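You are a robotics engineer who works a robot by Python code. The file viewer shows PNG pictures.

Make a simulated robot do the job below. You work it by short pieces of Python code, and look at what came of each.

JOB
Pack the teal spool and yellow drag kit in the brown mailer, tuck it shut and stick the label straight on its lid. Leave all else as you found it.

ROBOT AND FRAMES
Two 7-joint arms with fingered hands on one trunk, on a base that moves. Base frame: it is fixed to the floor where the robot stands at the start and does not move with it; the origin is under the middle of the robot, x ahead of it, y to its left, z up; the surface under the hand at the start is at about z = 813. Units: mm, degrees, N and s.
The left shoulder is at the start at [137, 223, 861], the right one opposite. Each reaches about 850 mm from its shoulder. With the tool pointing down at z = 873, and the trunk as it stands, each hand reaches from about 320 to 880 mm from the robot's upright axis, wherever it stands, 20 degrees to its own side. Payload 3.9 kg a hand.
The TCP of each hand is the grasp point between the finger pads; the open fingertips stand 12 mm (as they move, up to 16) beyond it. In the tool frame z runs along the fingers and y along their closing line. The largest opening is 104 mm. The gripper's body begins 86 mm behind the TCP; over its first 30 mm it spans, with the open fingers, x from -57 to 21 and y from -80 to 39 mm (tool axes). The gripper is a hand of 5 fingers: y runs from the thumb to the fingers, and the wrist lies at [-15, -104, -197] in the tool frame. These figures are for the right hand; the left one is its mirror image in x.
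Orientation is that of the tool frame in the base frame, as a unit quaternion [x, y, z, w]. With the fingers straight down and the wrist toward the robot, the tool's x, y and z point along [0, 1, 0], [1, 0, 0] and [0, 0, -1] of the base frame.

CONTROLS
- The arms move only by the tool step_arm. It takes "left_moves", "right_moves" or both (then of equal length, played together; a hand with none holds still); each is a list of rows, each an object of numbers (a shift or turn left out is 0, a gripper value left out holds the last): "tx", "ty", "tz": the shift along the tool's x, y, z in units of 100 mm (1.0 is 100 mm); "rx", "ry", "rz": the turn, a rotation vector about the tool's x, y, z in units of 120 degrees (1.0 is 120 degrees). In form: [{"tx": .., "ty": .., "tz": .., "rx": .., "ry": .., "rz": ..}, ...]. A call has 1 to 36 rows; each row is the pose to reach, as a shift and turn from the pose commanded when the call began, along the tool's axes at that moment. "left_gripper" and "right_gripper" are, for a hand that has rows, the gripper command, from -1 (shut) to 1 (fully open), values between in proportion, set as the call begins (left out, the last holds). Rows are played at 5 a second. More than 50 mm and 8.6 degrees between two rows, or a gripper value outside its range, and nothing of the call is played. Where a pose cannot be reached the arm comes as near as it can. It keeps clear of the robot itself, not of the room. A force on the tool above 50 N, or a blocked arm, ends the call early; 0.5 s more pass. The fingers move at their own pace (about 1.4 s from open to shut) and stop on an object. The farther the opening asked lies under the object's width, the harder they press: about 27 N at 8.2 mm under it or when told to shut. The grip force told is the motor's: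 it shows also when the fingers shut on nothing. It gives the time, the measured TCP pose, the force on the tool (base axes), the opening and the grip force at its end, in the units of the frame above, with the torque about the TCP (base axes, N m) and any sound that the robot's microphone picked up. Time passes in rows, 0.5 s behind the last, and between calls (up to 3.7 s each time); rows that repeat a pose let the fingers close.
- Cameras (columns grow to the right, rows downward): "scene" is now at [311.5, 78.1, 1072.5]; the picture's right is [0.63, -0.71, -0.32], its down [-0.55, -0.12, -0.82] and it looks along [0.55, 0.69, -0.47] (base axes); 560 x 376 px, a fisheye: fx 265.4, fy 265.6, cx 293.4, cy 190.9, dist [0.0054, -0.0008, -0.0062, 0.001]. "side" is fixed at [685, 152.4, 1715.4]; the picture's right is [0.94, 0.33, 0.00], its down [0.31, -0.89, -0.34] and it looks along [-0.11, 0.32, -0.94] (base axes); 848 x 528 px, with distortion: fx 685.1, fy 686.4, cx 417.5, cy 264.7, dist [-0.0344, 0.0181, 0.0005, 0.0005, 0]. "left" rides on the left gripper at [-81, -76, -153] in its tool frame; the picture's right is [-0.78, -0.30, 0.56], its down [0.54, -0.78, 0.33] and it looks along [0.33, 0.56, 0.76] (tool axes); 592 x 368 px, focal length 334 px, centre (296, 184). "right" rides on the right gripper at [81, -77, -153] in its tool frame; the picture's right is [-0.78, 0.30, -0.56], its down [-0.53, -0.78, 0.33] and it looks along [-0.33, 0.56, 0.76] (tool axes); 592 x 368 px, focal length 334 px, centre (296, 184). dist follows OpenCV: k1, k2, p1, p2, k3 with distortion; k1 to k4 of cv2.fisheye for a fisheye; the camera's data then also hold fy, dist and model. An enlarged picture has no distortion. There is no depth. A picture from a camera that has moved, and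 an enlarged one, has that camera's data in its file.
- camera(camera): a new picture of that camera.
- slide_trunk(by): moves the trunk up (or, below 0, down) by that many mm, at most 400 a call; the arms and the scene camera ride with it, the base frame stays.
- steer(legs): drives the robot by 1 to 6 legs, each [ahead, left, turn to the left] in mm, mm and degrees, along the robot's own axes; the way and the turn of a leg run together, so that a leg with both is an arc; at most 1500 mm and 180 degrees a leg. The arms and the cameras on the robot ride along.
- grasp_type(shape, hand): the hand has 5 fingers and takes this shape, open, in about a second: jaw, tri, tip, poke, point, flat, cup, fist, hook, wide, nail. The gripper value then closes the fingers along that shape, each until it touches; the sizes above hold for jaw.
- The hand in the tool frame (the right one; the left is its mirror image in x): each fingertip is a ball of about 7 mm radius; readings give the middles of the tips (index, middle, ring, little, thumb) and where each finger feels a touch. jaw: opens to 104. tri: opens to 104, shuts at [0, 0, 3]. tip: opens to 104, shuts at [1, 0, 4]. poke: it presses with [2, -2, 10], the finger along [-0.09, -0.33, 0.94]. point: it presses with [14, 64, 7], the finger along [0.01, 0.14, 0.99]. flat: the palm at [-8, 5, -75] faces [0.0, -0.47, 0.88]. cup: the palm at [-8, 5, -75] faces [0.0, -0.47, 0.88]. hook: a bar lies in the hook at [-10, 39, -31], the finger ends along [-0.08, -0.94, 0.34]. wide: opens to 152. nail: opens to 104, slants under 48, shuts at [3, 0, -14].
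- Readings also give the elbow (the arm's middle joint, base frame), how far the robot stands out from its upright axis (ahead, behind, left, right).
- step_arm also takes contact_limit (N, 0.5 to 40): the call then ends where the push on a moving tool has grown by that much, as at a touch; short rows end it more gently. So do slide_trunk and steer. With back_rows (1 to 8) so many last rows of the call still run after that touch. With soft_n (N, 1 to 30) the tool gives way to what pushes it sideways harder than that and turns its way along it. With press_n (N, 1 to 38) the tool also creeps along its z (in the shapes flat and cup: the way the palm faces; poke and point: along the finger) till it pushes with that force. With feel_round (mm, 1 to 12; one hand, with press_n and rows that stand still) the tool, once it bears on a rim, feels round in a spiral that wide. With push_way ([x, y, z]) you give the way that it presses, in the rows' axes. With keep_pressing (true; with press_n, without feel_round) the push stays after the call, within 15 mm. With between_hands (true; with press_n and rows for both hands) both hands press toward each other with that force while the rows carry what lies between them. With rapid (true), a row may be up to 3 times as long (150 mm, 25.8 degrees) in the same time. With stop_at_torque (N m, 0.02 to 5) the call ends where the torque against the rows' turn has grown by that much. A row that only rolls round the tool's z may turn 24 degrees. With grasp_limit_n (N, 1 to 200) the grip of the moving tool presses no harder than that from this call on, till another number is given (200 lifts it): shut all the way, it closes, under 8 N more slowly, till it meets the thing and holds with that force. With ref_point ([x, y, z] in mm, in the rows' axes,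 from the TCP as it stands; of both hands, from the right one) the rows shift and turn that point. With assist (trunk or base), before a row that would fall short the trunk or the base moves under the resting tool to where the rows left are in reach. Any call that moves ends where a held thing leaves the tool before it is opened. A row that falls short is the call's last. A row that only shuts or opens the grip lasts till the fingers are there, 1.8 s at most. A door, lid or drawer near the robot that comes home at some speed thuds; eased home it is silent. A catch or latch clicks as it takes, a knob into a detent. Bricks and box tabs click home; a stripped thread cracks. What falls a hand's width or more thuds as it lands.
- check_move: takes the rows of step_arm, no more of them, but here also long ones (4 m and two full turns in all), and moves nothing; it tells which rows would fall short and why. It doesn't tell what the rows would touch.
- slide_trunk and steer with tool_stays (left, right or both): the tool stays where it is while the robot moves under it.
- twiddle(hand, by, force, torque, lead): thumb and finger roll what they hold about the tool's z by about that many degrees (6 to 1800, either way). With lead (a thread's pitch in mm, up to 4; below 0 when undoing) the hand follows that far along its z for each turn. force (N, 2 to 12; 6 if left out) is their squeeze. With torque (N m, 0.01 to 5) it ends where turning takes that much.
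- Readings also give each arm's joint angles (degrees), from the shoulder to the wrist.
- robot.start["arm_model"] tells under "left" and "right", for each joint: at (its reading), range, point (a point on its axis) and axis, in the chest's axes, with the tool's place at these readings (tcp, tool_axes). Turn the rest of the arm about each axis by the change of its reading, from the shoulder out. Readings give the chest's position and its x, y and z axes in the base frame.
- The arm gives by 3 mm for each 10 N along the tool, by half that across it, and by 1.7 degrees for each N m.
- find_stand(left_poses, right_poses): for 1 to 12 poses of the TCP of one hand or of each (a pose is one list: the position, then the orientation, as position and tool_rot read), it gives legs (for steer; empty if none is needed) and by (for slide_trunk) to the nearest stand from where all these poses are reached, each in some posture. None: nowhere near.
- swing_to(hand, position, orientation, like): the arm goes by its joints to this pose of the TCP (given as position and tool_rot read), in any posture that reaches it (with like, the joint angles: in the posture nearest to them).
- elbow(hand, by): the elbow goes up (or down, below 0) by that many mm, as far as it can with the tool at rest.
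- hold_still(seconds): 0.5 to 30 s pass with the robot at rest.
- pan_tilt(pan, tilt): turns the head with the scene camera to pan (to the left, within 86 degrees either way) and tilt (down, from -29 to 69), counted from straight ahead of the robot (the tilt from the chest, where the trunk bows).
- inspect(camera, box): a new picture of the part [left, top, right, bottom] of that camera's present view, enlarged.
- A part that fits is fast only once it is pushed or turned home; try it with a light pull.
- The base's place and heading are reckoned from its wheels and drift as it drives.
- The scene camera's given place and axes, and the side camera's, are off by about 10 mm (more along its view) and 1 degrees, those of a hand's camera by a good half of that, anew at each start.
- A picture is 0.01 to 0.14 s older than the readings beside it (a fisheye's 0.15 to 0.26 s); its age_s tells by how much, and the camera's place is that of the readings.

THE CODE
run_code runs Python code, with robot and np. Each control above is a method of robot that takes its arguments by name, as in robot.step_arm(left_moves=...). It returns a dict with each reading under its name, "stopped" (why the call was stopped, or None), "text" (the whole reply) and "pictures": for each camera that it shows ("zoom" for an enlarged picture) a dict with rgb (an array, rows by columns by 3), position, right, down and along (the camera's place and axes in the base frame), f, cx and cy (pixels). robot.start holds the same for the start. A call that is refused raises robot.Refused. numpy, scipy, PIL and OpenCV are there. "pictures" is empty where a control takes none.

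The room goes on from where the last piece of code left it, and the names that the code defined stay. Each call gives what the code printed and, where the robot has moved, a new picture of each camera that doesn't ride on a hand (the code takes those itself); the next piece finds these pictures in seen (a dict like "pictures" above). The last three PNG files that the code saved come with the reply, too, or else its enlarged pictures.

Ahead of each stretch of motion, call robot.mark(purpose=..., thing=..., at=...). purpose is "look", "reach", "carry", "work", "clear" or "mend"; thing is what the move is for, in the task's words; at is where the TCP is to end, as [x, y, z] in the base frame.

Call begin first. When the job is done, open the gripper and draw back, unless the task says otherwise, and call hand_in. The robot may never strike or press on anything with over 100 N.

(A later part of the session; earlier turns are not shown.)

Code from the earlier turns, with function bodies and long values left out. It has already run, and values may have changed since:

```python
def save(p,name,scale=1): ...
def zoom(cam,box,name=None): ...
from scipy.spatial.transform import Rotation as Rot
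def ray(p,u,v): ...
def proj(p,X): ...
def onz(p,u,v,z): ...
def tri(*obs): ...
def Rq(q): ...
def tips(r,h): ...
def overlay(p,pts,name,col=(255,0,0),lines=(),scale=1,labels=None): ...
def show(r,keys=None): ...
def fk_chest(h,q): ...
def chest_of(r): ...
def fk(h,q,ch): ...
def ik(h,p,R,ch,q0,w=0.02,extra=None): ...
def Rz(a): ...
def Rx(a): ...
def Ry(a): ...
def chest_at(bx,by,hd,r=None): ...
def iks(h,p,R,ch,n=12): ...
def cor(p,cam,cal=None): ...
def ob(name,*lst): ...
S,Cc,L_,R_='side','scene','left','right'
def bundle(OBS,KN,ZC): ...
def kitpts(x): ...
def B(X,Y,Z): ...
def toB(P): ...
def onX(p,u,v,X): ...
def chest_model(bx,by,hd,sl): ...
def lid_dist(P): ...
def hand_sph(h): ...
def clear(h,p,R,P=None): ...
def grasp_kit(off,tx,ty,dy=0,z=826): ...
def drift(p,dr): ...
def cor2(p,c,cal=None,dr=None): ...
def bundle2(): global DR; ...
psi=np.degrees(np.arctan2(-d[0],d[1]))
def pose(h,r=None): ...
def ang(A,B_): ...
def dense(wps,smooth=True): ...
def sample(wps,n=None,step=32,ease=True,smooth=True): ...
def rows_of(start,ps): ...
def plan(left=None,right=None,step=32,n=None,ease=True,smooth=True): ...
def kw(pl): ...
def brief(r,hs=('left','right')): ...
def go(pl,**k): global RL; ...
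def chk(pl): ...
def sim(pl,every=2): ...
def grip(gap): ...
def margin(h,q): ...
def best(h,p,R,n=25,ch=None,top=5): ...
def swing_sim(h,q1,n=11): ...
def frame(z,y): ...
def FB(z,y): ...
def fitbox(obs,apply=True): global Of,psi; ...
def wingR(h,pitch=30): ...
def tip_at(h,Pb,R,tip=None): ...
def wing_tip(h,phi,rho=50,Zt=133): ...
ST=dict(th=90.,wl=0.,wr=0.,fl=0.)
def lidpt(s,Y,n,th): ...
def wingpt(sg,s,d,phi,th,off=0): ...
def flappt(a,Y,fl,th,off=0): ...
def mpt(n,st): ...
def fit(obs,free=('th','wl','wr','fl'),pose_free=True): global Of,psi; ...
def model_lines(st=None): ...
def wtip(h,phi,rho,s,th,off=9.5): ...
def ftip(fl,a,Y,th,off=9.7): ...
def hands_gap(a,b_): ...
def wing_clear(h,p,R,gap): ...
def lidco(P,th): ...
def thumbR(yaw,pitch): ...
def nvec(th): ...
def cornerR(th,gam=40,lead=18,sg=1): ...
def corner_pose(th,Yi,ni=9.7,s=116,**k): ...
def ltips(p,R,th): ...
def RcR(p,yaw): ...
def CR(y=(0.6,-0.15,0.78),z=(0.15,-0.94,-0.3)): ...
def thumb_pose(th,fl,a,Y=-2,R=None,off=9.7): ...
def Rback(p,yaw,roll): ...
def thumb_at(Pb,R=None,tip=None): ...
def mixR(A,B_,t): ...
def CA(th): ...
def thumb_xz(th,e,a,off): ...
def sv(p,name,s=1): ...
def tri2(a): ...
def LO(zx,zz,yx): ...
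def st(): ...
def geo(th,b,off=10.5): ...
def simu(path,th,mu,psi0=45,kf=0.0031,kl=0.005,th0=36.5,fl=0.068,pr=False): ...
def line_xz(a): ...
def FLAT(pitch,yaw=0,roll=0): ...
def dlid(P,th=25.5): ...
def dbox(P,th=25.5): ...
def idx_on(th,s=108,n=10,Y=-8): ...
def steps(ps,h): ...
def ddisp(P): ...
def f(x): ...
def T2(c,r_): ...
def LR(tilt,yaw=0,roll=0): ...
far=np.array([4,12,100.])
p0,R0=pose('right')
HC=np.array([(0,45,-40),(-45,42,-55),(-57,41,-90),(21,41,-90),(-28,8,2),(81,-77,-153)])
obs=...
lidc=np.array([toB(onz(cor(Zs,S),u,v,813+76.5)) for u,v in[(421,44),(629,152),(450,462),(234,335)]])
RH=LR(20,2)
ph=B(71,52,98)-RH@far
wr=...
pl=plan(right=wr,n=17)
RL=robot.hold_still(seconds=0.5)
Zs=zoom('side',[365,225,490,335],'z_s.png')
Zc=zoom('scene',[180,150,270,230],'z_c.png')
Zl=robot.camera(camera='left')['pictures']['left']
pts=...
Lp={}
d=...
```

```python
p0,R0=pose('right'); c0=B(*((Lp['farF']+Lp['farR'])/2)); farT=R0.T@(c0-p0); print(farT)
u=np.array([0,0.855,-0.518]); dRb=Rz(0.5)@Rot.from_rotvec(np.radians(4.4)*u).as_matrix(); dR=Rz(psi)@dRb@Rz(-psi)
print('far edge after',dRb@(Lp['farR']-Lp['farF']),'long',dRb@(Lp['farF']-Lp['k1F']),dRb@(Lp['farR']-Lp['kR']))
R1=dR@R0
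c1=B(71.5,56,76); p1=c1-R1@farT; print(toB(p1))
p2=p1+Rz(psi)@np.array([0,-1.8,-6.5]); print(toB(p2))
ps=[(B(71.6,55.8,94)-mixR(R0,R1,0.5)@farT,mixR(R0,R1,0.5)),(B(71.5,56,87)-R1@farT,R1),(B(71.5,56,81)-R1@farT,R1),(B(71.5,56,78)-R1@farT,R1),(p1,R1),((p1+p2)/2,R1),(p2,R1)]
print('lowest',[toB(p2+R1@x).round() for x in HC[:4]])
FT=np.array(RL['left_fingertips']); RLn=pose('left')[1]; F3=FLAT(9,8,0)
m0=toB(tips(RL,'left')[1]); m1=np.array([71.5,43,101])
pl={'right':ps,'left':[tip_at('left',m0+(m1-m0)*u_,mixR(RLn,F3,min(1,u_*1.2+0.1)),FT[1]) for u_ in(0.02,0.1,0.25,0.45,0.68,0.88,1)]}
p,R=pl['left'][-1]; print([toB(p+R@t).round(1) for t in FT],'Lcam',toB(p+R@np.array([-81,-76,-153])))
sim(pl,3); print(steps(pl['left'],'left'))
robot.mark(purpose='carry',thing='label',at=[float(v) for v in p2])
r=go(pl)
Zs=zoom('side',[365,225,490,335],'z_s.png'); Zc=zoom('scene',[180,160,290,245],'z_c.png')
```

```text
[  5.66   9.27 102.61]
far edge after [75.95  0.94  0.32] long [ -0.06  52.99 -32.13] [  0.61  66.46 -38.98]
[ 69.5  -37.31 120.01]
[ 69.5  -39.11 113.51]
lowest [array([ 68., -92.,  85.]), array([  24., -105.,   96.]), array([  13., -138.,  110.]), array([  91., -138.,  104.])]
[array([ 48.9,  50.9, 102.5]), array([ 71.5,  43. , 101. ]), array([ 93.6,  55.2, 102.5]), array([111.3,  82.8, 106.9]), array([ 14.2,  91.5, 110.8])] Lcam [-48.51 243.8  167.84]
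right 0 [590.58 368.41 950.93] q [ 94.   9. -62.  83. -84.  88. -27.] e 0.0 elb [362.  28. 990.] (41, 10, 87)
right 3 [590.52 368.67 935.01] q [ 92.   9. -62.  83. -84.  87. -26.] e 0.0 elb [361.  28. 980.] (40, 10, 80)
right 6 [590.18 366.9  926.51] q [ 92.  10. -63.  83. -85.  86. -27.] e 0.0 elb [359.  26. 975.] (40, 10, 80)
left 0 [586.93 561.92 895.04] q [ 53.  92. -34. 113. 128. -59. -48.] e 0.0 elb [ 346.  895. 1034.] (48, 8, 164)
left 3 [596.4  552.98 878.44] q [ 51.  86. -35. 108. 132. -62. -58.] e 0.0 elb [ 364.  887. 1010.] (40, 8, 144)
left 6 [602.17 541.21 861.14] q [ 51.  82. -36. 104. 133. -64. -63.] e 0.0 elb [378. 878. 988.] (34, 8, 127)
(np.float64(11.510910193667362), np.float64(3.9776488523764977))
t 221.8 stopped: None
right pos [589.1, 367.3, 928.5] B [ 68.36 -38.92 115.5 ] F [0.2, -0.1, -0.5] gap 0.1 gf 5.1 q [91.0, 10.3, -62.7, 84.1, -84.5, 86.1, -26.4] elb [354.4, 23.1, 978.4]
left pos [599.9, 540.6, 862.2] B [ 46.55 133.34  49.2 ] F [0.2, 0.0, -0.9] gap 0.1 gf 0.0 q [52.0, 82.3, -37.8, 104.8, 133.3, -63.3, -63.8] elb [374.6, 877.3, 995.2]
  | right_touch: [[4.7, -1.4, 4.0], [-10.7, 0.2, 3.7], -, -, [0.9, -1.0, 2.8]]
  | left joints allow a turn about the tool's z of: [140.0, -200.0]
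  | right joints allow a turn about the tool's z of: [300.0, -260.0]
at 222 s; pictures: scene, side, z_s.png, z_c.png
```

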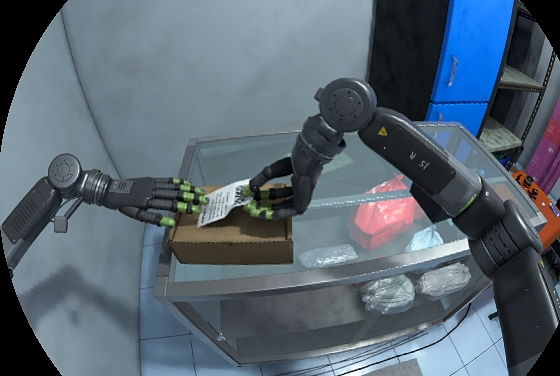

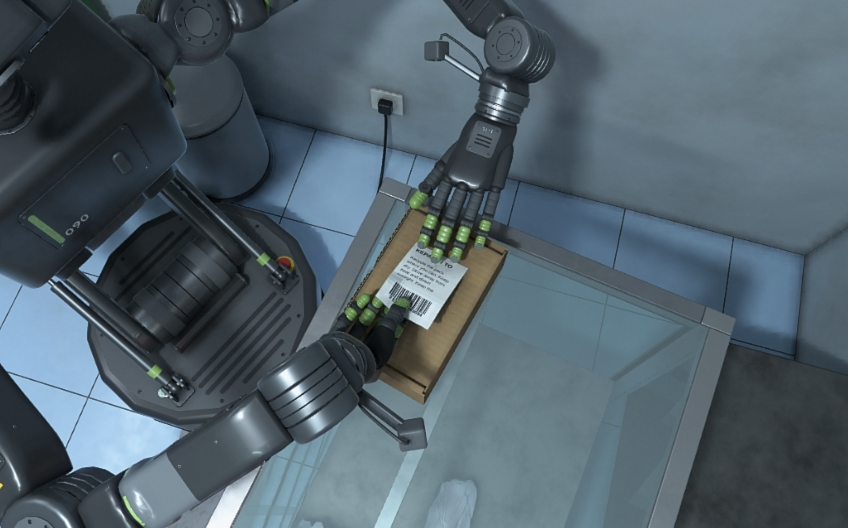

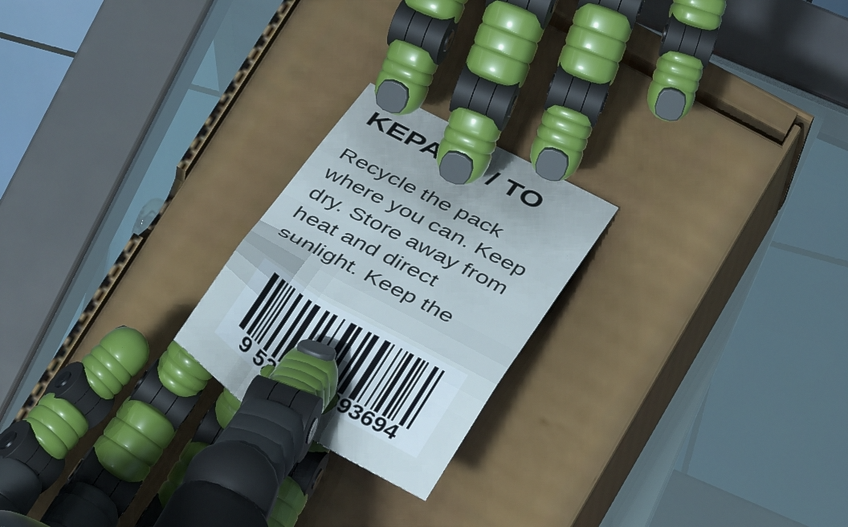

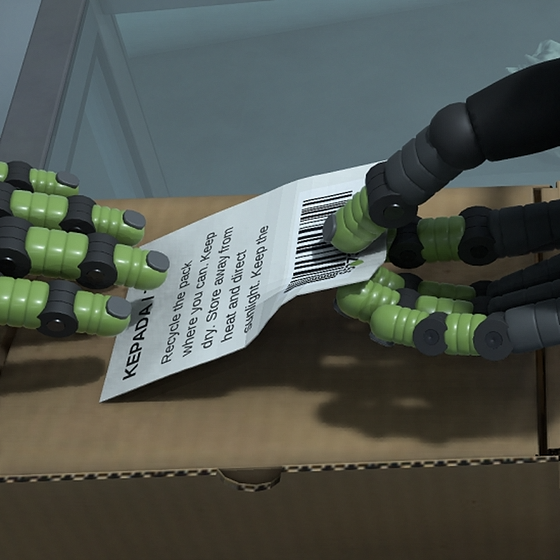

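```python
a=toB(onz(cor(Zs,S),370,84,889.5)); b=toB(onz(cor(Zs,S),619,207,889.5)); print(a,b,np.degrees(np.arctan2(*(b-a)[1::-1])))
print(tri2([(S,Zs,370,84),(Cc,Zc,100,402)]))
k1=tri2([(S,Zs,263,216),(Cc,Zc,244,350)]); kR=tri2([(S,Zs,495,389),(Cc,Zc,298,180)]); nF=tri2([(S,Zs,173,339),(Cc,Zc,383,271)]); print(k1,kR,nF)
for P,Q in((a,k1[0]),(b,kR[0])): d=P-Q; print(np.degrees(np.arctan2(-d[0],d[1])))
print([toB(t).round(1) for t in tips(RL,'left')])
```

```text
[32.53 56.44 76.5 ] [107.75  59.55  76.5 ] 2.364147052372617
(array([32.2, 57.4, 75.3]), [0.6, 0.6])
(array([ 32.1,   2.2, 101. ]), [0.1, 0.1]) (array([108. ,  -9.3, 110.3]), [1.2, 1.2]) (array([ 36.3, -47.2, 133.5]), [1.5, 1.5])
-0.4534820927925438
0.2082466853138237
[array([ 46.5,  49.8, 103.4]), array([ 69.1,  41.8, 101.9]), array([ 91.2,  53.9, 103.4]), array([109.1,  81.4, 107.8]), array([ 12. ,  90.5, 111.9])]
at 222 s; pictures: none, as the robot has not moved
```

```python
p0,R0=pose('right'); c=B(70.2,58,76.5); dR=Rz(-1.2); pr=(c+dR@(p0-c)+np.array([0,0,-1.0]),dR@R0)
FT=np.array(RL['left_fingertips']); RLn=pose('left')[1]
Wl=[(69.6,42.3,98),(70,42.8,93),(70.3,43,88),(70.3,43,85),(70.3,43,83),(70.3,43,81.5),(70.3,43,80)]
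pl={'left':[tip_at('left',P,RLn,FT[1]) for P in Wl],'right':[pr]*len(Wl)}
robot.mark(purpose='work',thing='label',at=[float(v) for v in pl['left'][-1][0]])
r=go(pl,contact_limit=5); print([toB(t).round(1) for t in tips(RL,'left')])
Zs=zoom('side',[365,225,490,335],'z_s.png'); Zc=zoom('scene',[180,160,290,245],'z_c.png')
```

```text
t 223.7 stopped: None
left pos [602.2, 541.3, 841.4] B [ 48.68 134.46  28.4 ] F [-0.2, 0.3, 1.1] gap 0.1 gf 0.1 q [49.4, 81.9, -38.6, 103.8, 133.6, -61.7, -67.2] elb [377.0, 876.5, 991.5]
right pos [587.5, 367.4, 926.2] B [ 66.77 -39.12 113.2 ] F [-0.3, 0.3, -0.5] gap 0.1 gf 5.1 q [90.8, 10.8, -62.8, 85.5, -85.0, 85.6, -24.6] elb [353.1, 21.5, 976.7]
  | left_touch: [-, [9.4, 106.5, -13.4], -, -, -]
  | right_touch: [[5.6, -1.2, 4.1], [-10.3, -0.1, 3.0], -, -, [1.6, -0.7, 3.1]]
  | left joints allow a turn about the tool's z of: [140.0, -50.0]
  | right joints allow a turn about the tool's z of: [360.0, -260.0]
[array([48.4, 51. , 82.8]), array([71.4, 42.4, 83.1]), array([93.2, 55. , 82.8]), array([111.1,  82.6,  87.2]), array([14. , 91.8, 91.1])]
at 224 s; pictures: scene, side, z_s.png, z_c.png
```

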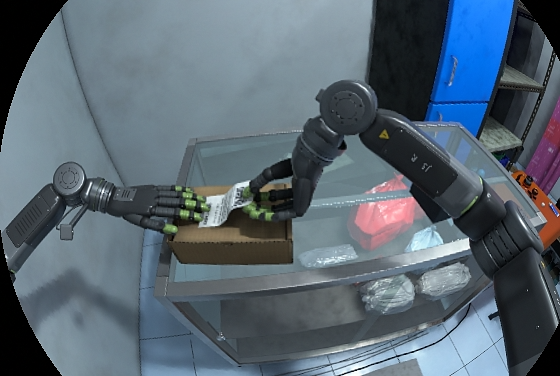

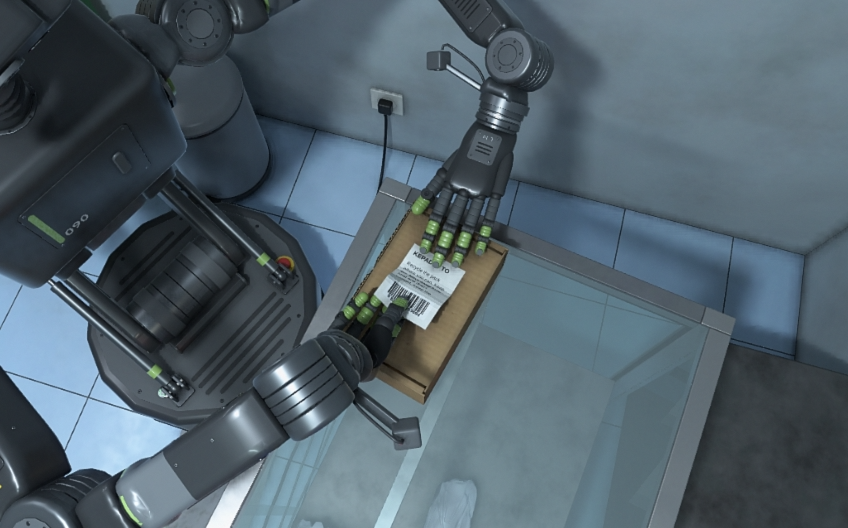

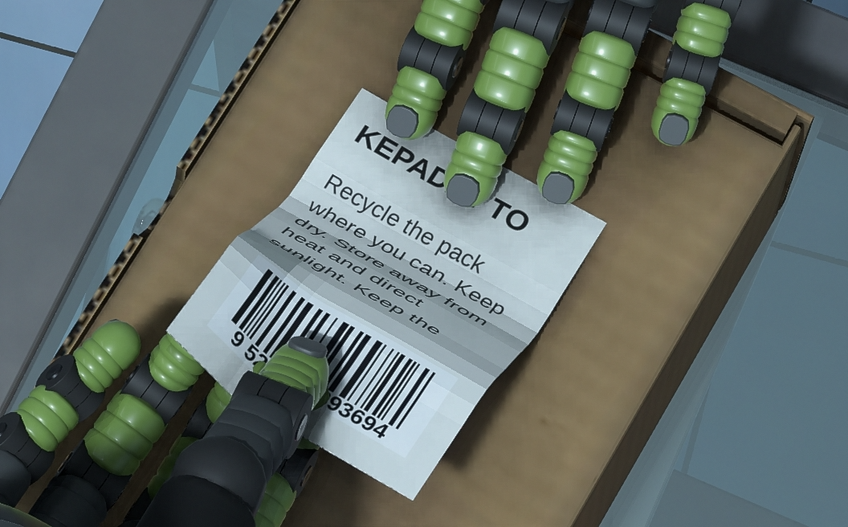

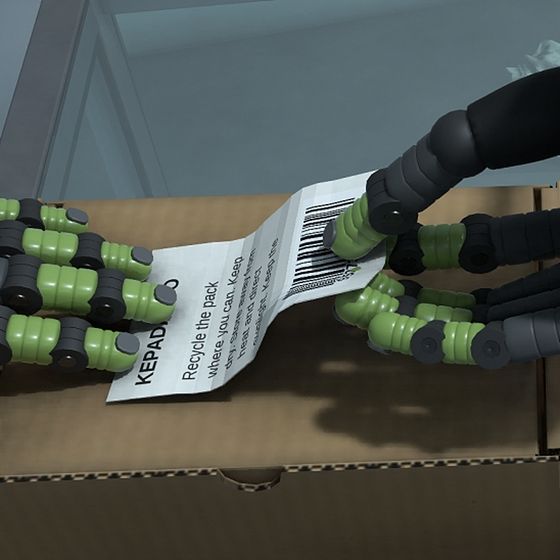

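```python
P=[toB(onz(cor(Zs,S),u,v,889.5)) for u,v in[(361,88),(607,224),(293,192),(540,331)]]; print(np.round(P,1))
print('far edge',np.degrees(np.arctan2(*(P[1]-P[0])[1::-1])),'front',np.degrees(np.arctan2(-(P[0]-P[2])[0],(P[0]-P[2])[1])),'rear',np.degrees(np.arctan2(-(P[1]-P[3])[0],(P[1]-P[3])[1])))
print(tri2([(S,Zs,361,88),(Cc,Zc,107,402)]),tri2([(S,Zs,293,192),(Cc,Zc,218,391)]),tri2([(S,Zs,540,331),(Cc,Zc,246,238)]))
Zc3=zoom('scene',[225,165,315,235],'z_c.png')
```

```text
[[ 31.   54.2  76.5]
 [107.3  53.7  76.5]
 [ 30.5  19.2  76.5]
 [106.5  18.7  76.5]]
far edge -0.36752145425971816 front -0.9057134065925847 rear -1.2711186950856095
(array([31. , 54.6, 76.6]), [0.4, 0.4]) (array([31.4, 16.6, 80.5]), [1.3, 1.3]) (array([107.1,  17.1,  81.6]), [0.0, 0.0])
at 224 s; pictures: z_c.png
```

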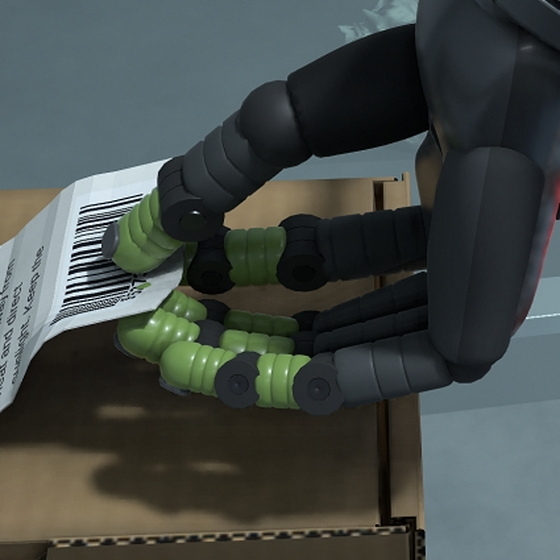

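```python
p,R=pose('right'); T=[toB(t) for t in tips(RL,'right')]; print(np.round(T,1))
for nm,uv,X in(('idx PIP',(298,263),T[0][0]-7),('idx DIP',(211,268),T[0][0]-7),('mid PIP',(308,328),T[1][0]-7),('ring PIP',(296,357),T[2][0]-7),('lit PIP',(317,385),T[3][0]-6),('lit DIP',(239,384),T[3][0]-6)):
    o,d=ray(cor(Zc3,Cc),*uv); o=toB(o); d=Rz(-psi)@d; Q=o+d*(X-o[0])/d[0]; print(nm,Q.round(1),(R.T@(B(*Q)-p)).round(1))
print(Rz(-psi)@R)
```

```text
[[ 72.  -36.7 107.7]
 [ 54.4 -37.9 107.4]
 [ 39.9 -37.  114.5]
 [ 23.6 -50.6 118.5]
 [ 67.6 -35.2 119.2]]
idx PIP [ 65.  -76.5 112.1] [ -1.1  13.8 -34.8]
idx DIP [ 65.  -52.5 111.2] [ -1.4   6.5 -11.9]
mid PIP [ 47.4 -79.1 104.7] [-18.1  23.  -34.5]
ring PIP [ 32.9 -76.6 109.4] [-33.   18.7 -33.6]
lit PIP [ 17.6 -82.7 115.7] [-48.6  16.  -41.3]
lit DIP [ 17.6 -63.1 117.1] [-49.    8.  -23.4]
[[ 1.   -0.07 -0.01]
 [-0.01 -0.34  0.94]
 [-0.07 -0.94 -0.34]]
at 224 s; pictures: none, as the robot has not moved
```

```python
p0,R0=pose('right'); b0=toB(p0); pL_,RL_=pose('left')
Wr=[(0,0,0),(0,-1,0),(0.3,-7,-1.5),(0.7,-17,-3),(1.2,-29,-4),(1.6,-38,-4.5)]
pl={'right':[(B(*(b0+np.array(d))),R0) for d in Wr],'left':[(pL_+np.array([0,0,-dz]),RL_) for dz in(1.5,2.5,2.5,2.5,2.5,2.5)]}
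robot.mark(purpose='clear',thing='label',at=[float(v) for v in pl['right'][-1][0]])
r=go(pl,right_gripper=grip(14)); print([toB(t).round(1) for t in tips(RL,'left')],[toB(t).round(1) for t in tips(RL,'right')])
Zs=zoom('side',[350,225,490,350],'z_s.png'); Zc=zoom('scene',[180,160,290,245],'z_c.png')
```

```text
t 225.5 stopped: None
right pos [580.9, 328.9, 924.5] B [ 67.49 -78.18 111.5 ] F [-0.9, 0.6, 3.7] gap 14.3 gf 0.1 q [89.8, 15.8, -61.6, 87.4, -83.4, 87.1, -27.5] elb [339.6, -4.3, 975.4]
left pos [602.9, 541.1, 839.7] B [ 49.4  134.39  26.7 ] F [-0.6, -1.3, 2.9] gap 0.1 gf 0.0 q [49.0, 81.8, -38.7, 103.7, 133.9, -61.3, -67.8] elb [377.0, 876.5, 991.5]
  | left_touch: [-, [11.4, 104.5, -13.5], -, -, -]
  | right_touch: [-, [-10.0, 49.7, -28.2], -, -, -]
  | left joints allow a turn about the tool's z of: [140.0, -40.0]
  | right joints allow a turn about the tool's z of: [300.0, -250.0]
[array([48.4, 51.3, 82.4]), array([72.3, 43.7, 78.2]), array([93.9, 55.4, 81.7]), array([111.8,  83. ,  85.9]), array([14.7, 92. , 89.6])] [array([ 72.6, -79.1,  96.7]), array([ 56. , -78.3,  98.8]), array([ 39.7, -81.9,  99.1]), array([ 23.6, -94.2, 102.3]), array([ 68.6, -69.9, 124.5])]
at 225 s; pictures: scene, side, z_s.png, z_c.png
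```

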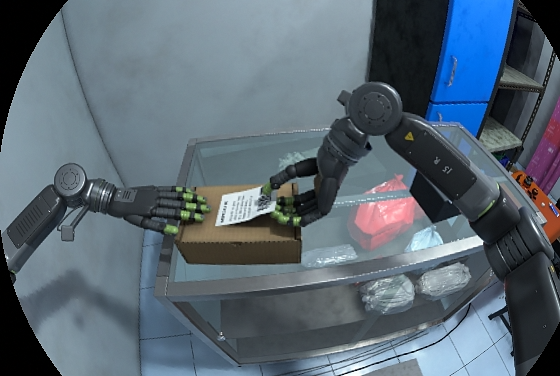

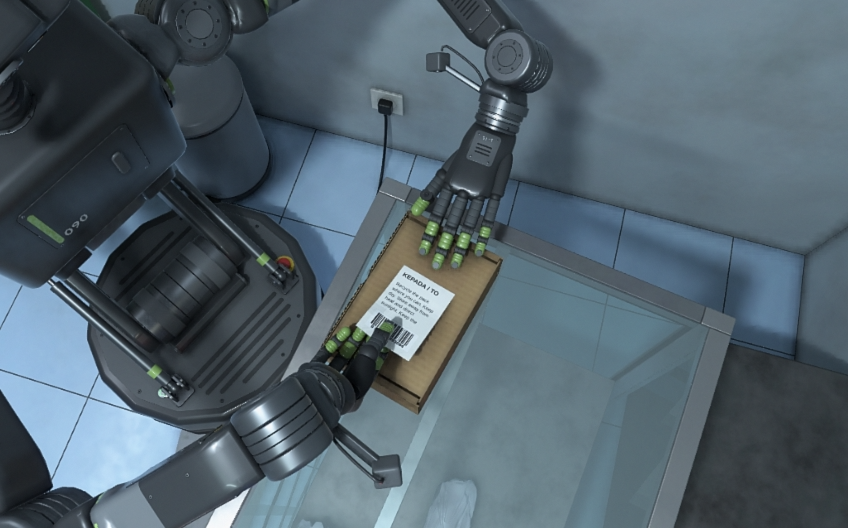

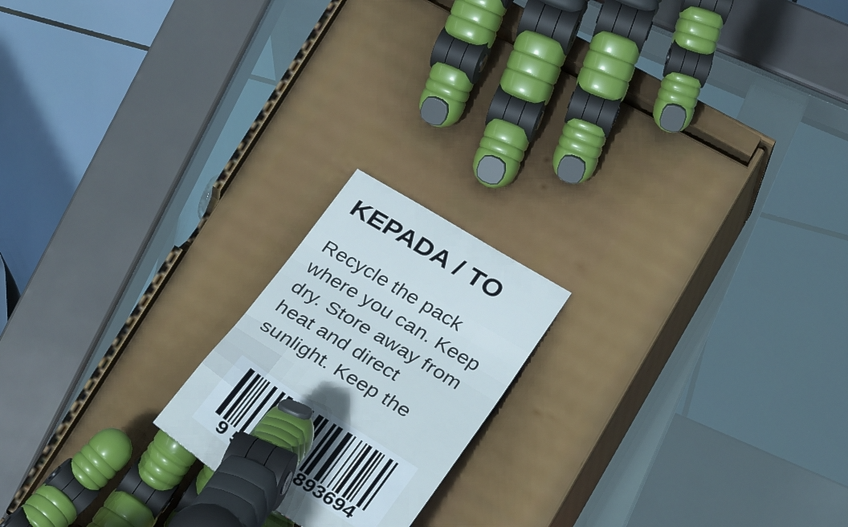

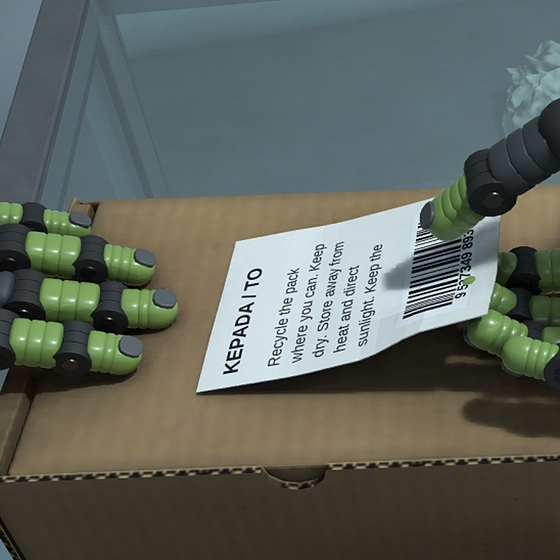

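```python
print(RL['right_fingertips']); p,R=pose('right'); print('touch',toB(p+R@np.array([-10,49.7,-28.2])))
Zc=zoom('scene',[245,175,305,232],'z_c.png')
Zr=zoom('right',[200,150,400,330],'z_r.png')
Zl=zoom('left',[170,0,330,110],'z_l.png')
```

```text
[[6.2, 13.8, 4.1], [-10.6, 12.8, 4.3], [-26.8, 14.9, 1.0], [-42.9, 17.2, -11.5], [0.1, -15.1, 3.3]]
touch [  54.26 -121.48   75.24]
at 225 s; pictures: z_c.png, z_r.png, z_l.png
```

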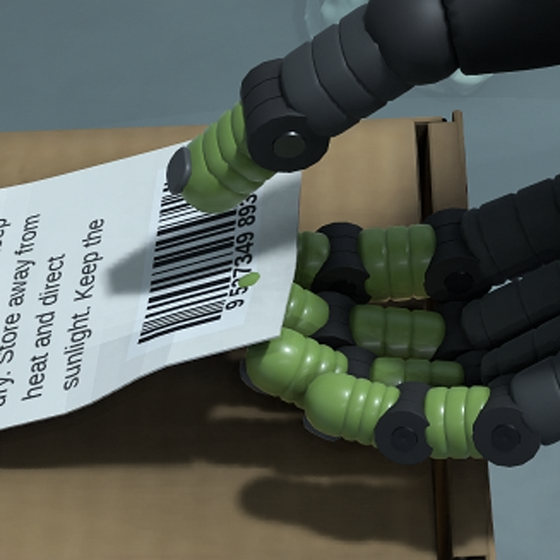

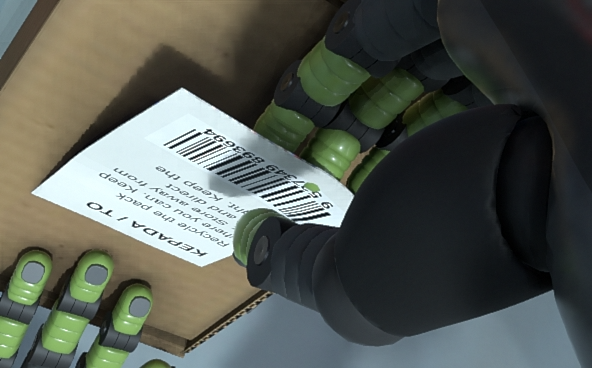

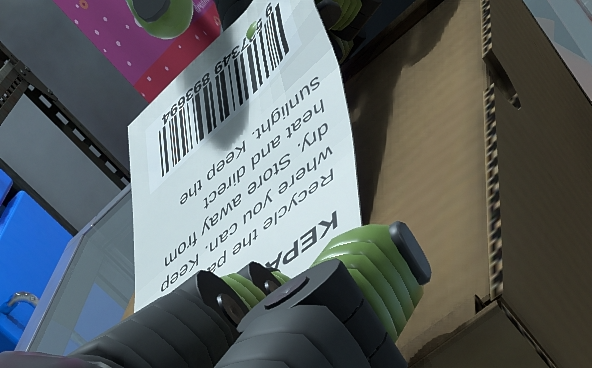

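```python
Zs=zoom('side',[300,195,530,420],'z_s.png'); Zc=zoom('scene',[150,165,320,275],'z_c.png')
Zc4=zoom('scene',[165,205,245,265],'z_c4.png')
p,R=pose('left'); print('touch',toB(p+R@np.array([11.4,104.5,-13.5])),RL['left_fingertips'])
```

```text
touch [73.36 42.77 74.27] [[-12.2, 96.1, -25.1], [10.5, 104.8, -17.6], [33.5, 97.8, -23.7], [54.9, 75.7, -36.0], [-40.1, 56.1, -46.9]]
at 225 s; pictures: z_s.png, z_c.png, z_c4.png
```

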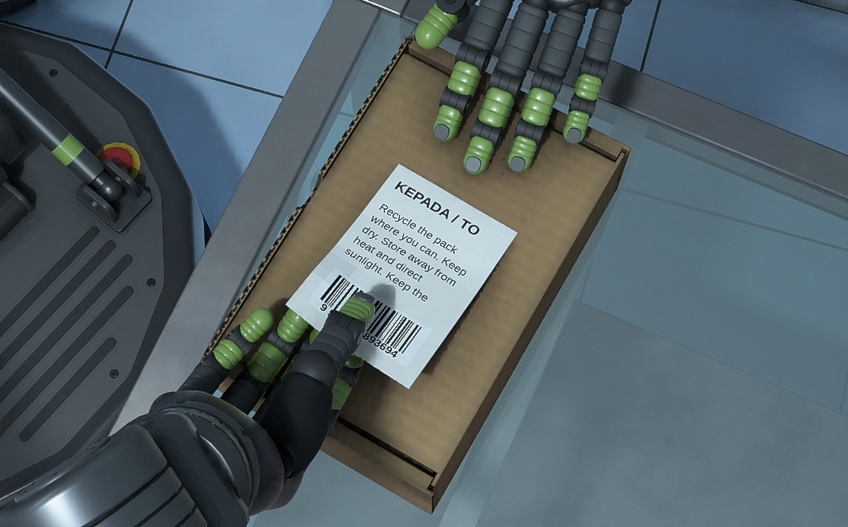

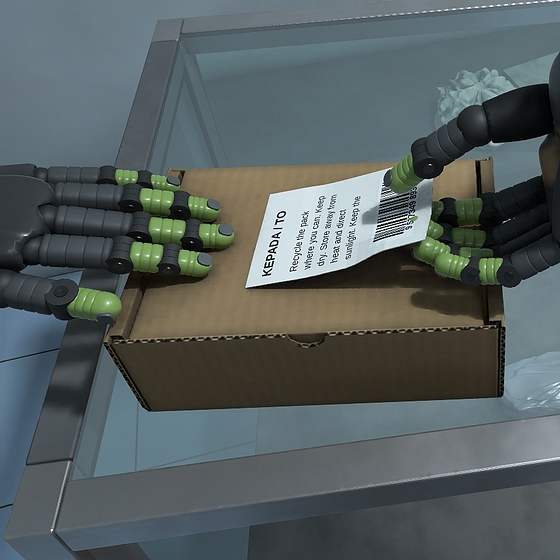

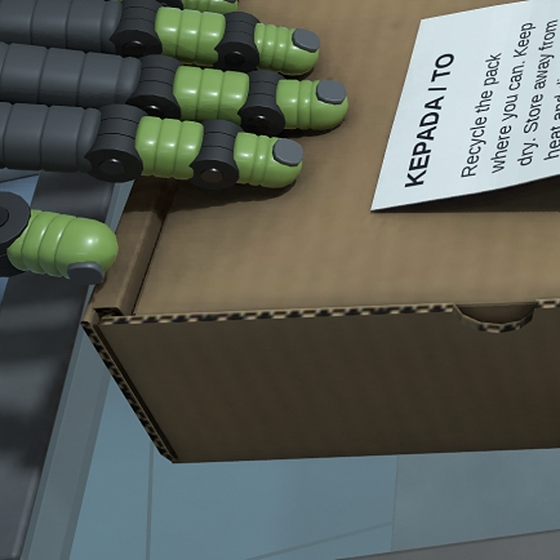

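```python
obs=[('FRT',Cc,Zc,503,325),('FRB',Cc,Zc,503,396),('FLB',Cc,Zc4,173,462),('FLT',Cc,Zc4,81,322),('BRT',Cc,Zc,492,158),('BLT',Cc,Zc,169,170),('NL',Cc,Zc4,457,309),('NR',Cc,Zc4,533,306),
('BLT',S,Zs,630,151),('BRT',S,Zs,432,491),('BRB',S,Zs,432,514),('FRT',S,Zs,200,362)]
fit(obs,free=())
fF=tri2([(S,Zs,398,164),(Cc,Zc4,371,211)]); fR=tri2([(S,Zs,517,232),(Cc,Zc4,422,19)]); nF=tri2([(S,Zs,286,304),(Cc,Zc,425,240)]); print(fF,fR,nF)
d=fR[0]-fF[0]; print('far edge yaw',np.degrees(np.arctan2(d[1],d[0]))); d=fF[0]-nF[0]; print('front edge',np.degrees(np.arctan2(-d[0],d[1])),np.linalg.norm(d))
print('nearR',toB(onz(cor(Zs,S),408,389,813+100)),toB(onz(cor(Zs,S),408,389,813+105)))
print('lid front-left',tri2([(S,Zs,408,54),(Cc,Zc4,135,311)]))
print([toB(t).round(1) for t in tips(RL,'left')],[toB(t).round(1) for t in tips(RL,'right')]); p,R=pose('right'); print('touch',toB(p+R@np.array([-10,49.7,-28.2])),toB(p))
```

```text
box [526.27 403.59 -10.48] moved [ -2.96 -14.73   0.31] {'th': 0, 'wl': 87.6, 'wr': 88.1, 'fl': 90} res [1.22 1.15 0.99 0.81 0.17 1.33 1.45 1.46 1.3  2.07 1.13 2.29]
(array([34.5, 37.9, 75.5]), [1.2, 1.2]) (array([110.2,  35.6,  77.1]), [0.8, 0.8]) (array([ 31.5, -67.8, 114.6]), [0.8, 0.8])
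far edge yaw -1.7402875180110047
front edge -1.6257446188803801 112.73996629412304
nearR [105.22 -72.77 100.  ] [105.8  -73.65 105.  ]
lid front-left (array([ 5.6, 97.6, 72.7]), [0.2, 0.2])
[array([48.9, 66. , 82.4]), array([72.8, 58.4, 78.2]), array([94.5, 69.9, 81.7]), array([112.4,  97.4,  85.9]), array([ 15.4, 107. ,  89.6])] [array([ 72.4, -64.5,  96.7]), array([ 55.8, -63.6,  98.8]), array([ 39.5, -67.1,  99.1]), array([ 23.3, -79.3, 102.3]), array([ 68.5, -55.3, 124.5])]
touch [  53.84 -106.75   75.24] [ 67.3  -63.51 111.5 ]
at 225 s; pictures: none, as the robot has not moved
```

```python
p0,R0=pose('right'); c=B(72.3,36.8,76); FT=np.array(RL['left_fingertips']); RLn=pose('left')[1]; m0=toB(tips(RL,'left')[1])
pl={'right':[],'left':[]}
for (dy,dz,yw),Pl in zip([(0,3.5,0),(1,6.5,0.2),(5,7.5,0.5),(10,7.5,0.9),(15,7.5,1.2),(18,7.5,1.4),(19,7.5,1.5)],[(72.8,58.4,84),(72.6,57,92),(72.3,53,98),(72,48,101),(71.5,43,102),(71.3,39.5,102),(71.3,38,102)]):
    dR=Rz(yw); pl['right'].append((c+dR@(p0-c)+Rz(psi)@np.array([-dy*0.04,dy,dz]),dR@R0)); pl['left'].append(tip_at('left',Pl,RLn,FT[1]))
robot.mark(purpose='mend',thing='label',at=[float(v) for v in pl['right'][-1][0]])
r=go(pl); print([toB(t).round(1) for t in tips(RL,'left')],[toB(t).round(1) for t in tips(RL,'right')])
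Zs=zoom('side',[350,225,490,350],'z_s.png'); Zc=zoom('scene',[190,160,300,245],'z_c.png')
```

```text
t 227.3 stopped: None
right pos [586.7, 348.1, 930.2] B [ 69.52 -43.58 117.2 ] F [0.5, 0.1, -0.2] gap 14.8 gf 0.0 q [91.1, 12.7, -62.1, 84.7, -83.3, 87.5, -28.3] elb [348.7, 10.9, 980.7]
left pos [596.5, 522.9, 862.5] B [ 47.37 130.09  49.5 ] F [0.8, -0.4, -0.6] gap 0.1 gf 0.1 q [52.4, 80.1, -37.4, 106.7, 130.3, -62.1, -60.2] elb [383.0, 873.0, 988.6]
  | right_touch: [-, [-10.2, 8.1, 3.4], -, -, -]
  | left joints allow a turn about the tool's z of: [140.0, -190.0]
  | right joints allow a turn about the tool's z of: [300.0, -260.0]
[array([ 46. ,  46.6, 104.7]), array([ 70.4,  38.5, 102.2]), array([ 91.5,  50.5, 103.9]), array([109.5,  78. , 108.3]), array([ 12.4,  87.5, 112.2])] [array([ 74.7, -44.5, 102.4]), array([ 57.5, -44.9, 103.5]), array([ 41.8, -48. , 104.7]), array([ 26. , -60.7, 108. ]), array([ 70.4, -35.3, 130.2])]
at 228 s; pictures: scene, side, z_s.png, z_c.png
```

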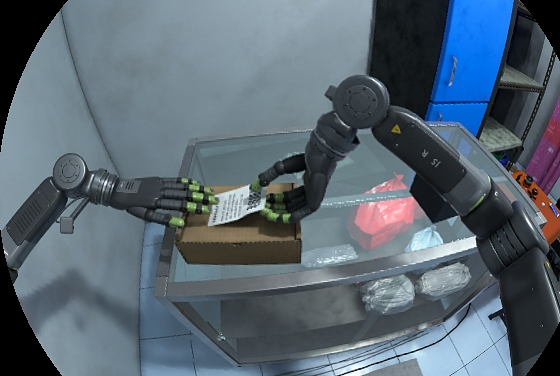

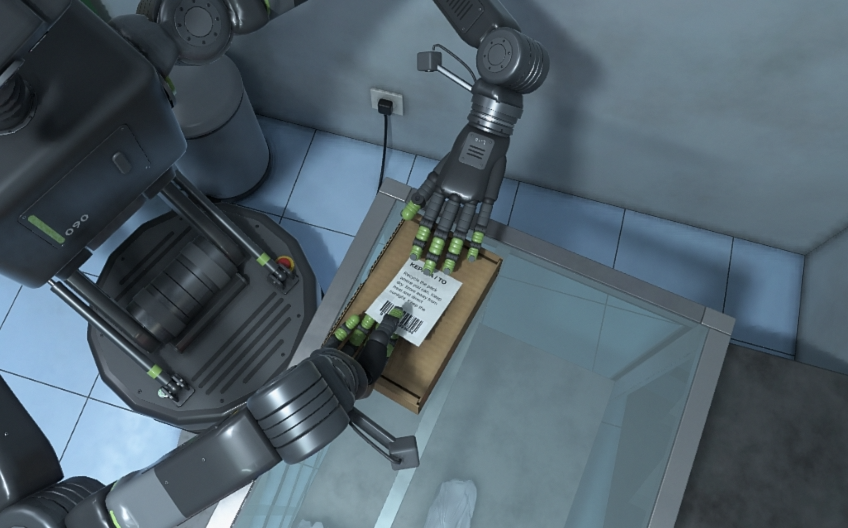

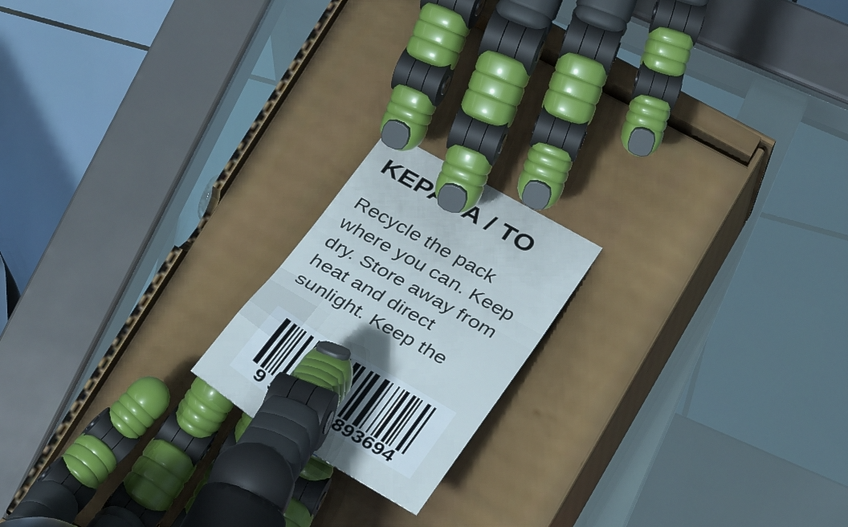

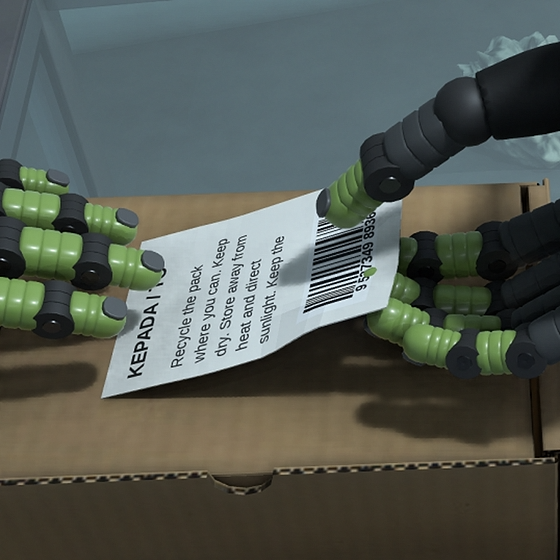

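```python
o,d=ray(cor(Zc,Cc),102,398); fF=toB(onz(cor(Zc,Cc),102,398,813+74.5)); fR=tri2([(S,Zs,602,247),(Cc,Zc,141,241)]); nF=tri2([(S,Zs,191,371),(Cc,Zc,387,308)]); k=tri2([(S,Zs,270,278),(Cc,Zc,270,355)])
print(fF,fR,nF,k)
e1=toB(onz(cor(Zs,S),420,150,813+75)); e2=toB(onz(cor(Zs,S),602,247,813+76)); print(e1,e2,np.degrees(np.arctan2(*(e2-e1)[1::-1])))
print('front edge',toB(onz(cor(Zs,S),381,141,813+77)),'rear near',toB(onz(cor(Zs,S),417,515,813+108)))
```

```text
[35.54 53.42 74.5 ] (array([111.6,  52.5,  76.7]), [0.5, 0.5]) (array([ 33.4, -50.9, 117.9]), [0.6, 0.6]) (array([ 34. , -10. ,  95.7]), [1.3, 1.3])
[48.39 52.03 75.  ] [111.61  52.18  76.  ] 0.13715316802155525
front edge [36.99 47.96 77.  ] rear near [108.08 -53.54 108.  ]
at 228 s; pictures: none, as the robot has not moved
```

```python
p0,R0=pose('right'); FT=np.array(RL['left_fingertips']); RLn=pose('left')[1]
Wl=[(71.5,37.5,98),(72.5,36.5,92),(73,35.5,86),(73,35,82),(73,35,80)]
pl={'left':[tip_at('left',P,RLn,FT[1]) for P in Wl],'right':[(p0+Rz(psi)@np.array([1.2*u,4.5*u,0]),R0) for u in(0,0.25,0.6,0.9,1)]}
robot.mark(purpose='work',thing='label',at=[float(v) for v in pl['left'][-1][0]])
r=go(pl); print([toB(t).round(1) for t in tips(RL,'left')])
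RL=robot.step_arm(left_moves=[{'tx':0}]*7,press_n=10,keep_pressing=True); brief(RL); print([toB(t).round(1) for t in tips(RL,'left')])
Zs=zoom('side',[350,225,490,350],'z_s.png'); Zc=zoom('scene',[165,165,305,265],'z_c.png')
```

```text
t 228.9 stopped: None
left pos [599.1, 518.3, 839.0] B [ 50.76 126.04  26.  ] F [-0.2, 0.2, -0.2] gap 0.1 gf 0.0 q [54.3, 79.9, -42.8, 106.4, 130.6, -59.2, -62.8] elb [385.2, 869.4, 980.9]
right pos [588.5, 352.1, 930.9] B [ 70.56 -39.32 117.9 ] F [0.0, -0.6, 0.4] gap 15.0 gf 0.1 q [91.8, 11.8, -62.1, 84.0, -83.4, 87.5, -28.1] elb [351.8, 15.2, 979.8]
  | left_touch: [-, [10.7, 104.6, -13.5], -, -, -]
  | right_touch: [-, [-10.5, 7.7, 3.7], -, -, -]
  | left joints allow a turn about the tool's z of: [140.0, -190.0]
  | right joints allow a turn about the tool's z of: [300.0, -260.0]
[array([49.3, 42.7, 81.3]), array([73.8, 33.4, 80.3]), array([94.9, 46.6, 80.6]), array([112.9,  74. ,  85. ]), array([15.8, 83.6, 88.7])]
t 230.8 stopped: None
left pos [600.6, 516.9, 834.6] B [ 52.49 124.93  21.6 ] F [-0.9, -2.6, 10.0] gap 95.9 gf 0.0 q [52.4, 80.0, -42.7, 105.8, 132.7, -57.8, -66.1] elb [385.1, 871.6, 983.6]
right pos [588.3, 351.6, 930.5] B [ 70.45 -39.85 117.5 ] F [-0.4, -0.3, 0.3] gap 14.4 gf 0.0 q [91.7, 11.7, -62.1, 83.8, -83.4, 87.5, -28.2] elb [351.8, 15.2, 979.8]
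  | left_mean force: [-0.37, -0.73, 6.39]
  | left_still pressing with: 10
  | left_touch: [[-11.7, 94.6, -20.3], [11.6, 106.1, -16.8], [32.7, 97.1, -21.0], -, -]
  | right_mean force: [0.38, -0.09, 0.17]
  | left joints allow a turn about the tool's z of: [140.0, -40.0]
[array([50.6, 43.1, 79.2]), array([74.7, 34.4, 79.2]), array([95.3, 47.3, 80.8]), array([114.1,  74.6,  82.6]), array([16.9, 84.2, 85.1])]
at 231 s; pictures: scene, side, z_s.png, z_c.png
```

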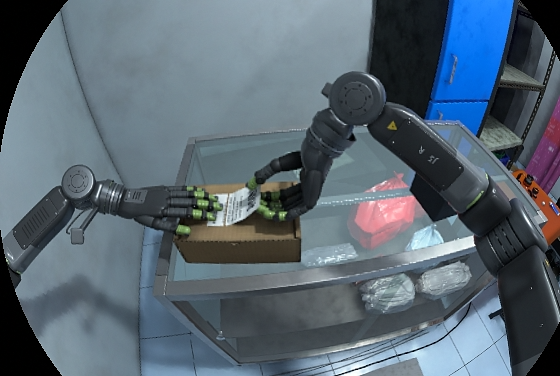

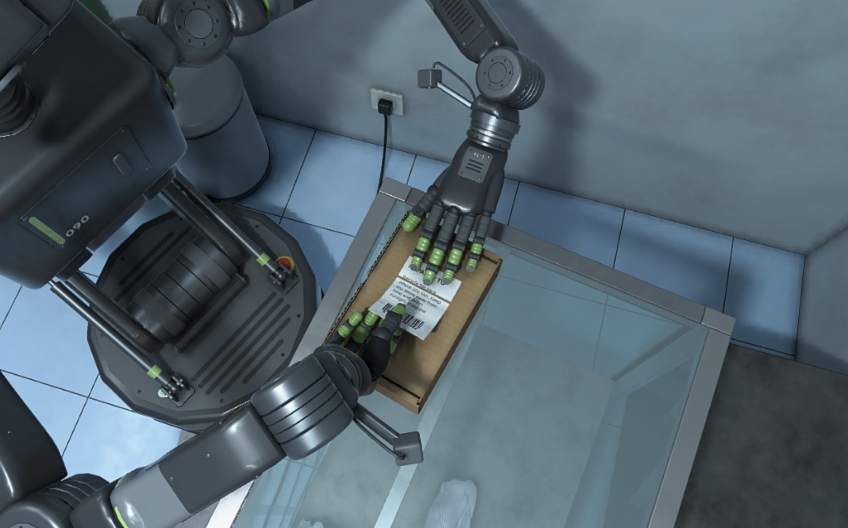

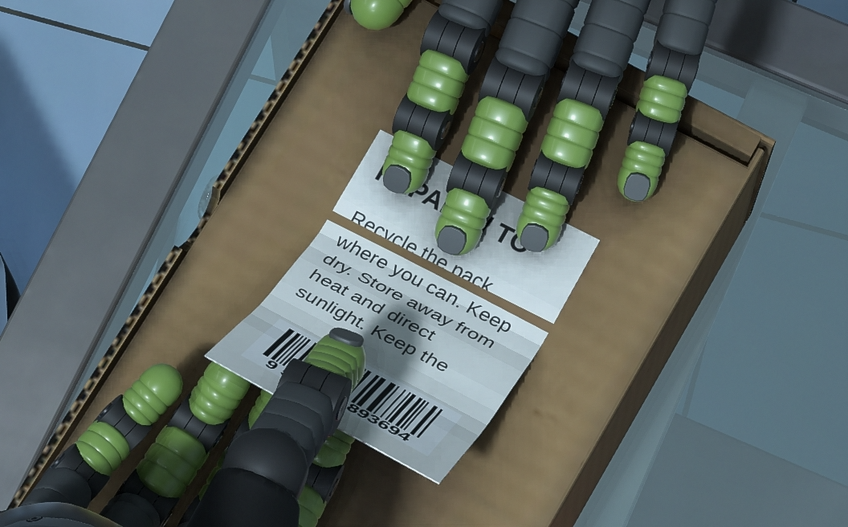

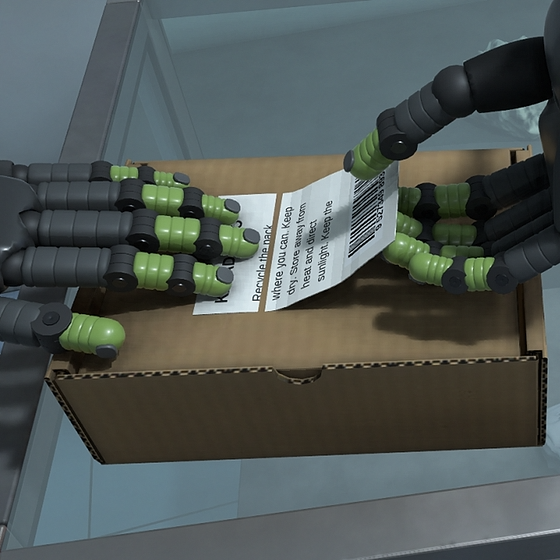

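```python
p0,R0=pose('right')
pl={'right':[(p0+Rz(psi)@np.array([0,-d,0.02*d]),R0) for d in(3,7,11,15,19,23,28,33,38)]}
robot.mark(purpose='clear',thing='label',at=[float(v) for v in pl['right'][-1][0]])
r=go(pl,contact_limit=5); print([toB(t).round(1) for t in tips(RL,'left')],[toB(t).round(1) for t in tips(RL,'right')],RL['left_force'])
Zs=zoom('side',[350,225,490,350],'z_s.png'); Zc=zoom('scene',[165,165,305,265],'z_c.png')
```

```text
t 233.2 stopped: None
right pos [581.9, 315.7, 930.9] B [ 70.69 -76.31 117.9 ] F [0.0, 0.0, 0.3] gap 14.4 gf 0.0 q [90.9, 16.9, -60.7, 86.2, -81.7, 89.2, -30.4] elb [335.9, -11.6, 973.6]
  | left_still pressing with: 10
  | left_touch: [[-11.5, 93.0, -18.3], [11.0, 105.5, -15.4], [33.3, 95.0, -18.4], -, -]
  | right joints allow a turn about the tool's z of: [300.0, -120.0]
[array([48.9, 44.4, 79.8]), array([73. , 34.6, 79.4]), array([92.9, 47.3, 82.2]), array([112.2,  74.6,  85.5]), array([15.1, 84.3, 87.8])] [array([ 75.9, -77.2, 103.2]), array([ 57.5, -78. , 103. ]), array([ 43. , -80.7, 105.4]), array([ 27.2, -93.3, 108.6]), array([ 71.6, -68. , 130.9])] [-0.3, -2.2, 11.1]
at 233 s; pictures: scene, side, z_s.png, z_c.png
```

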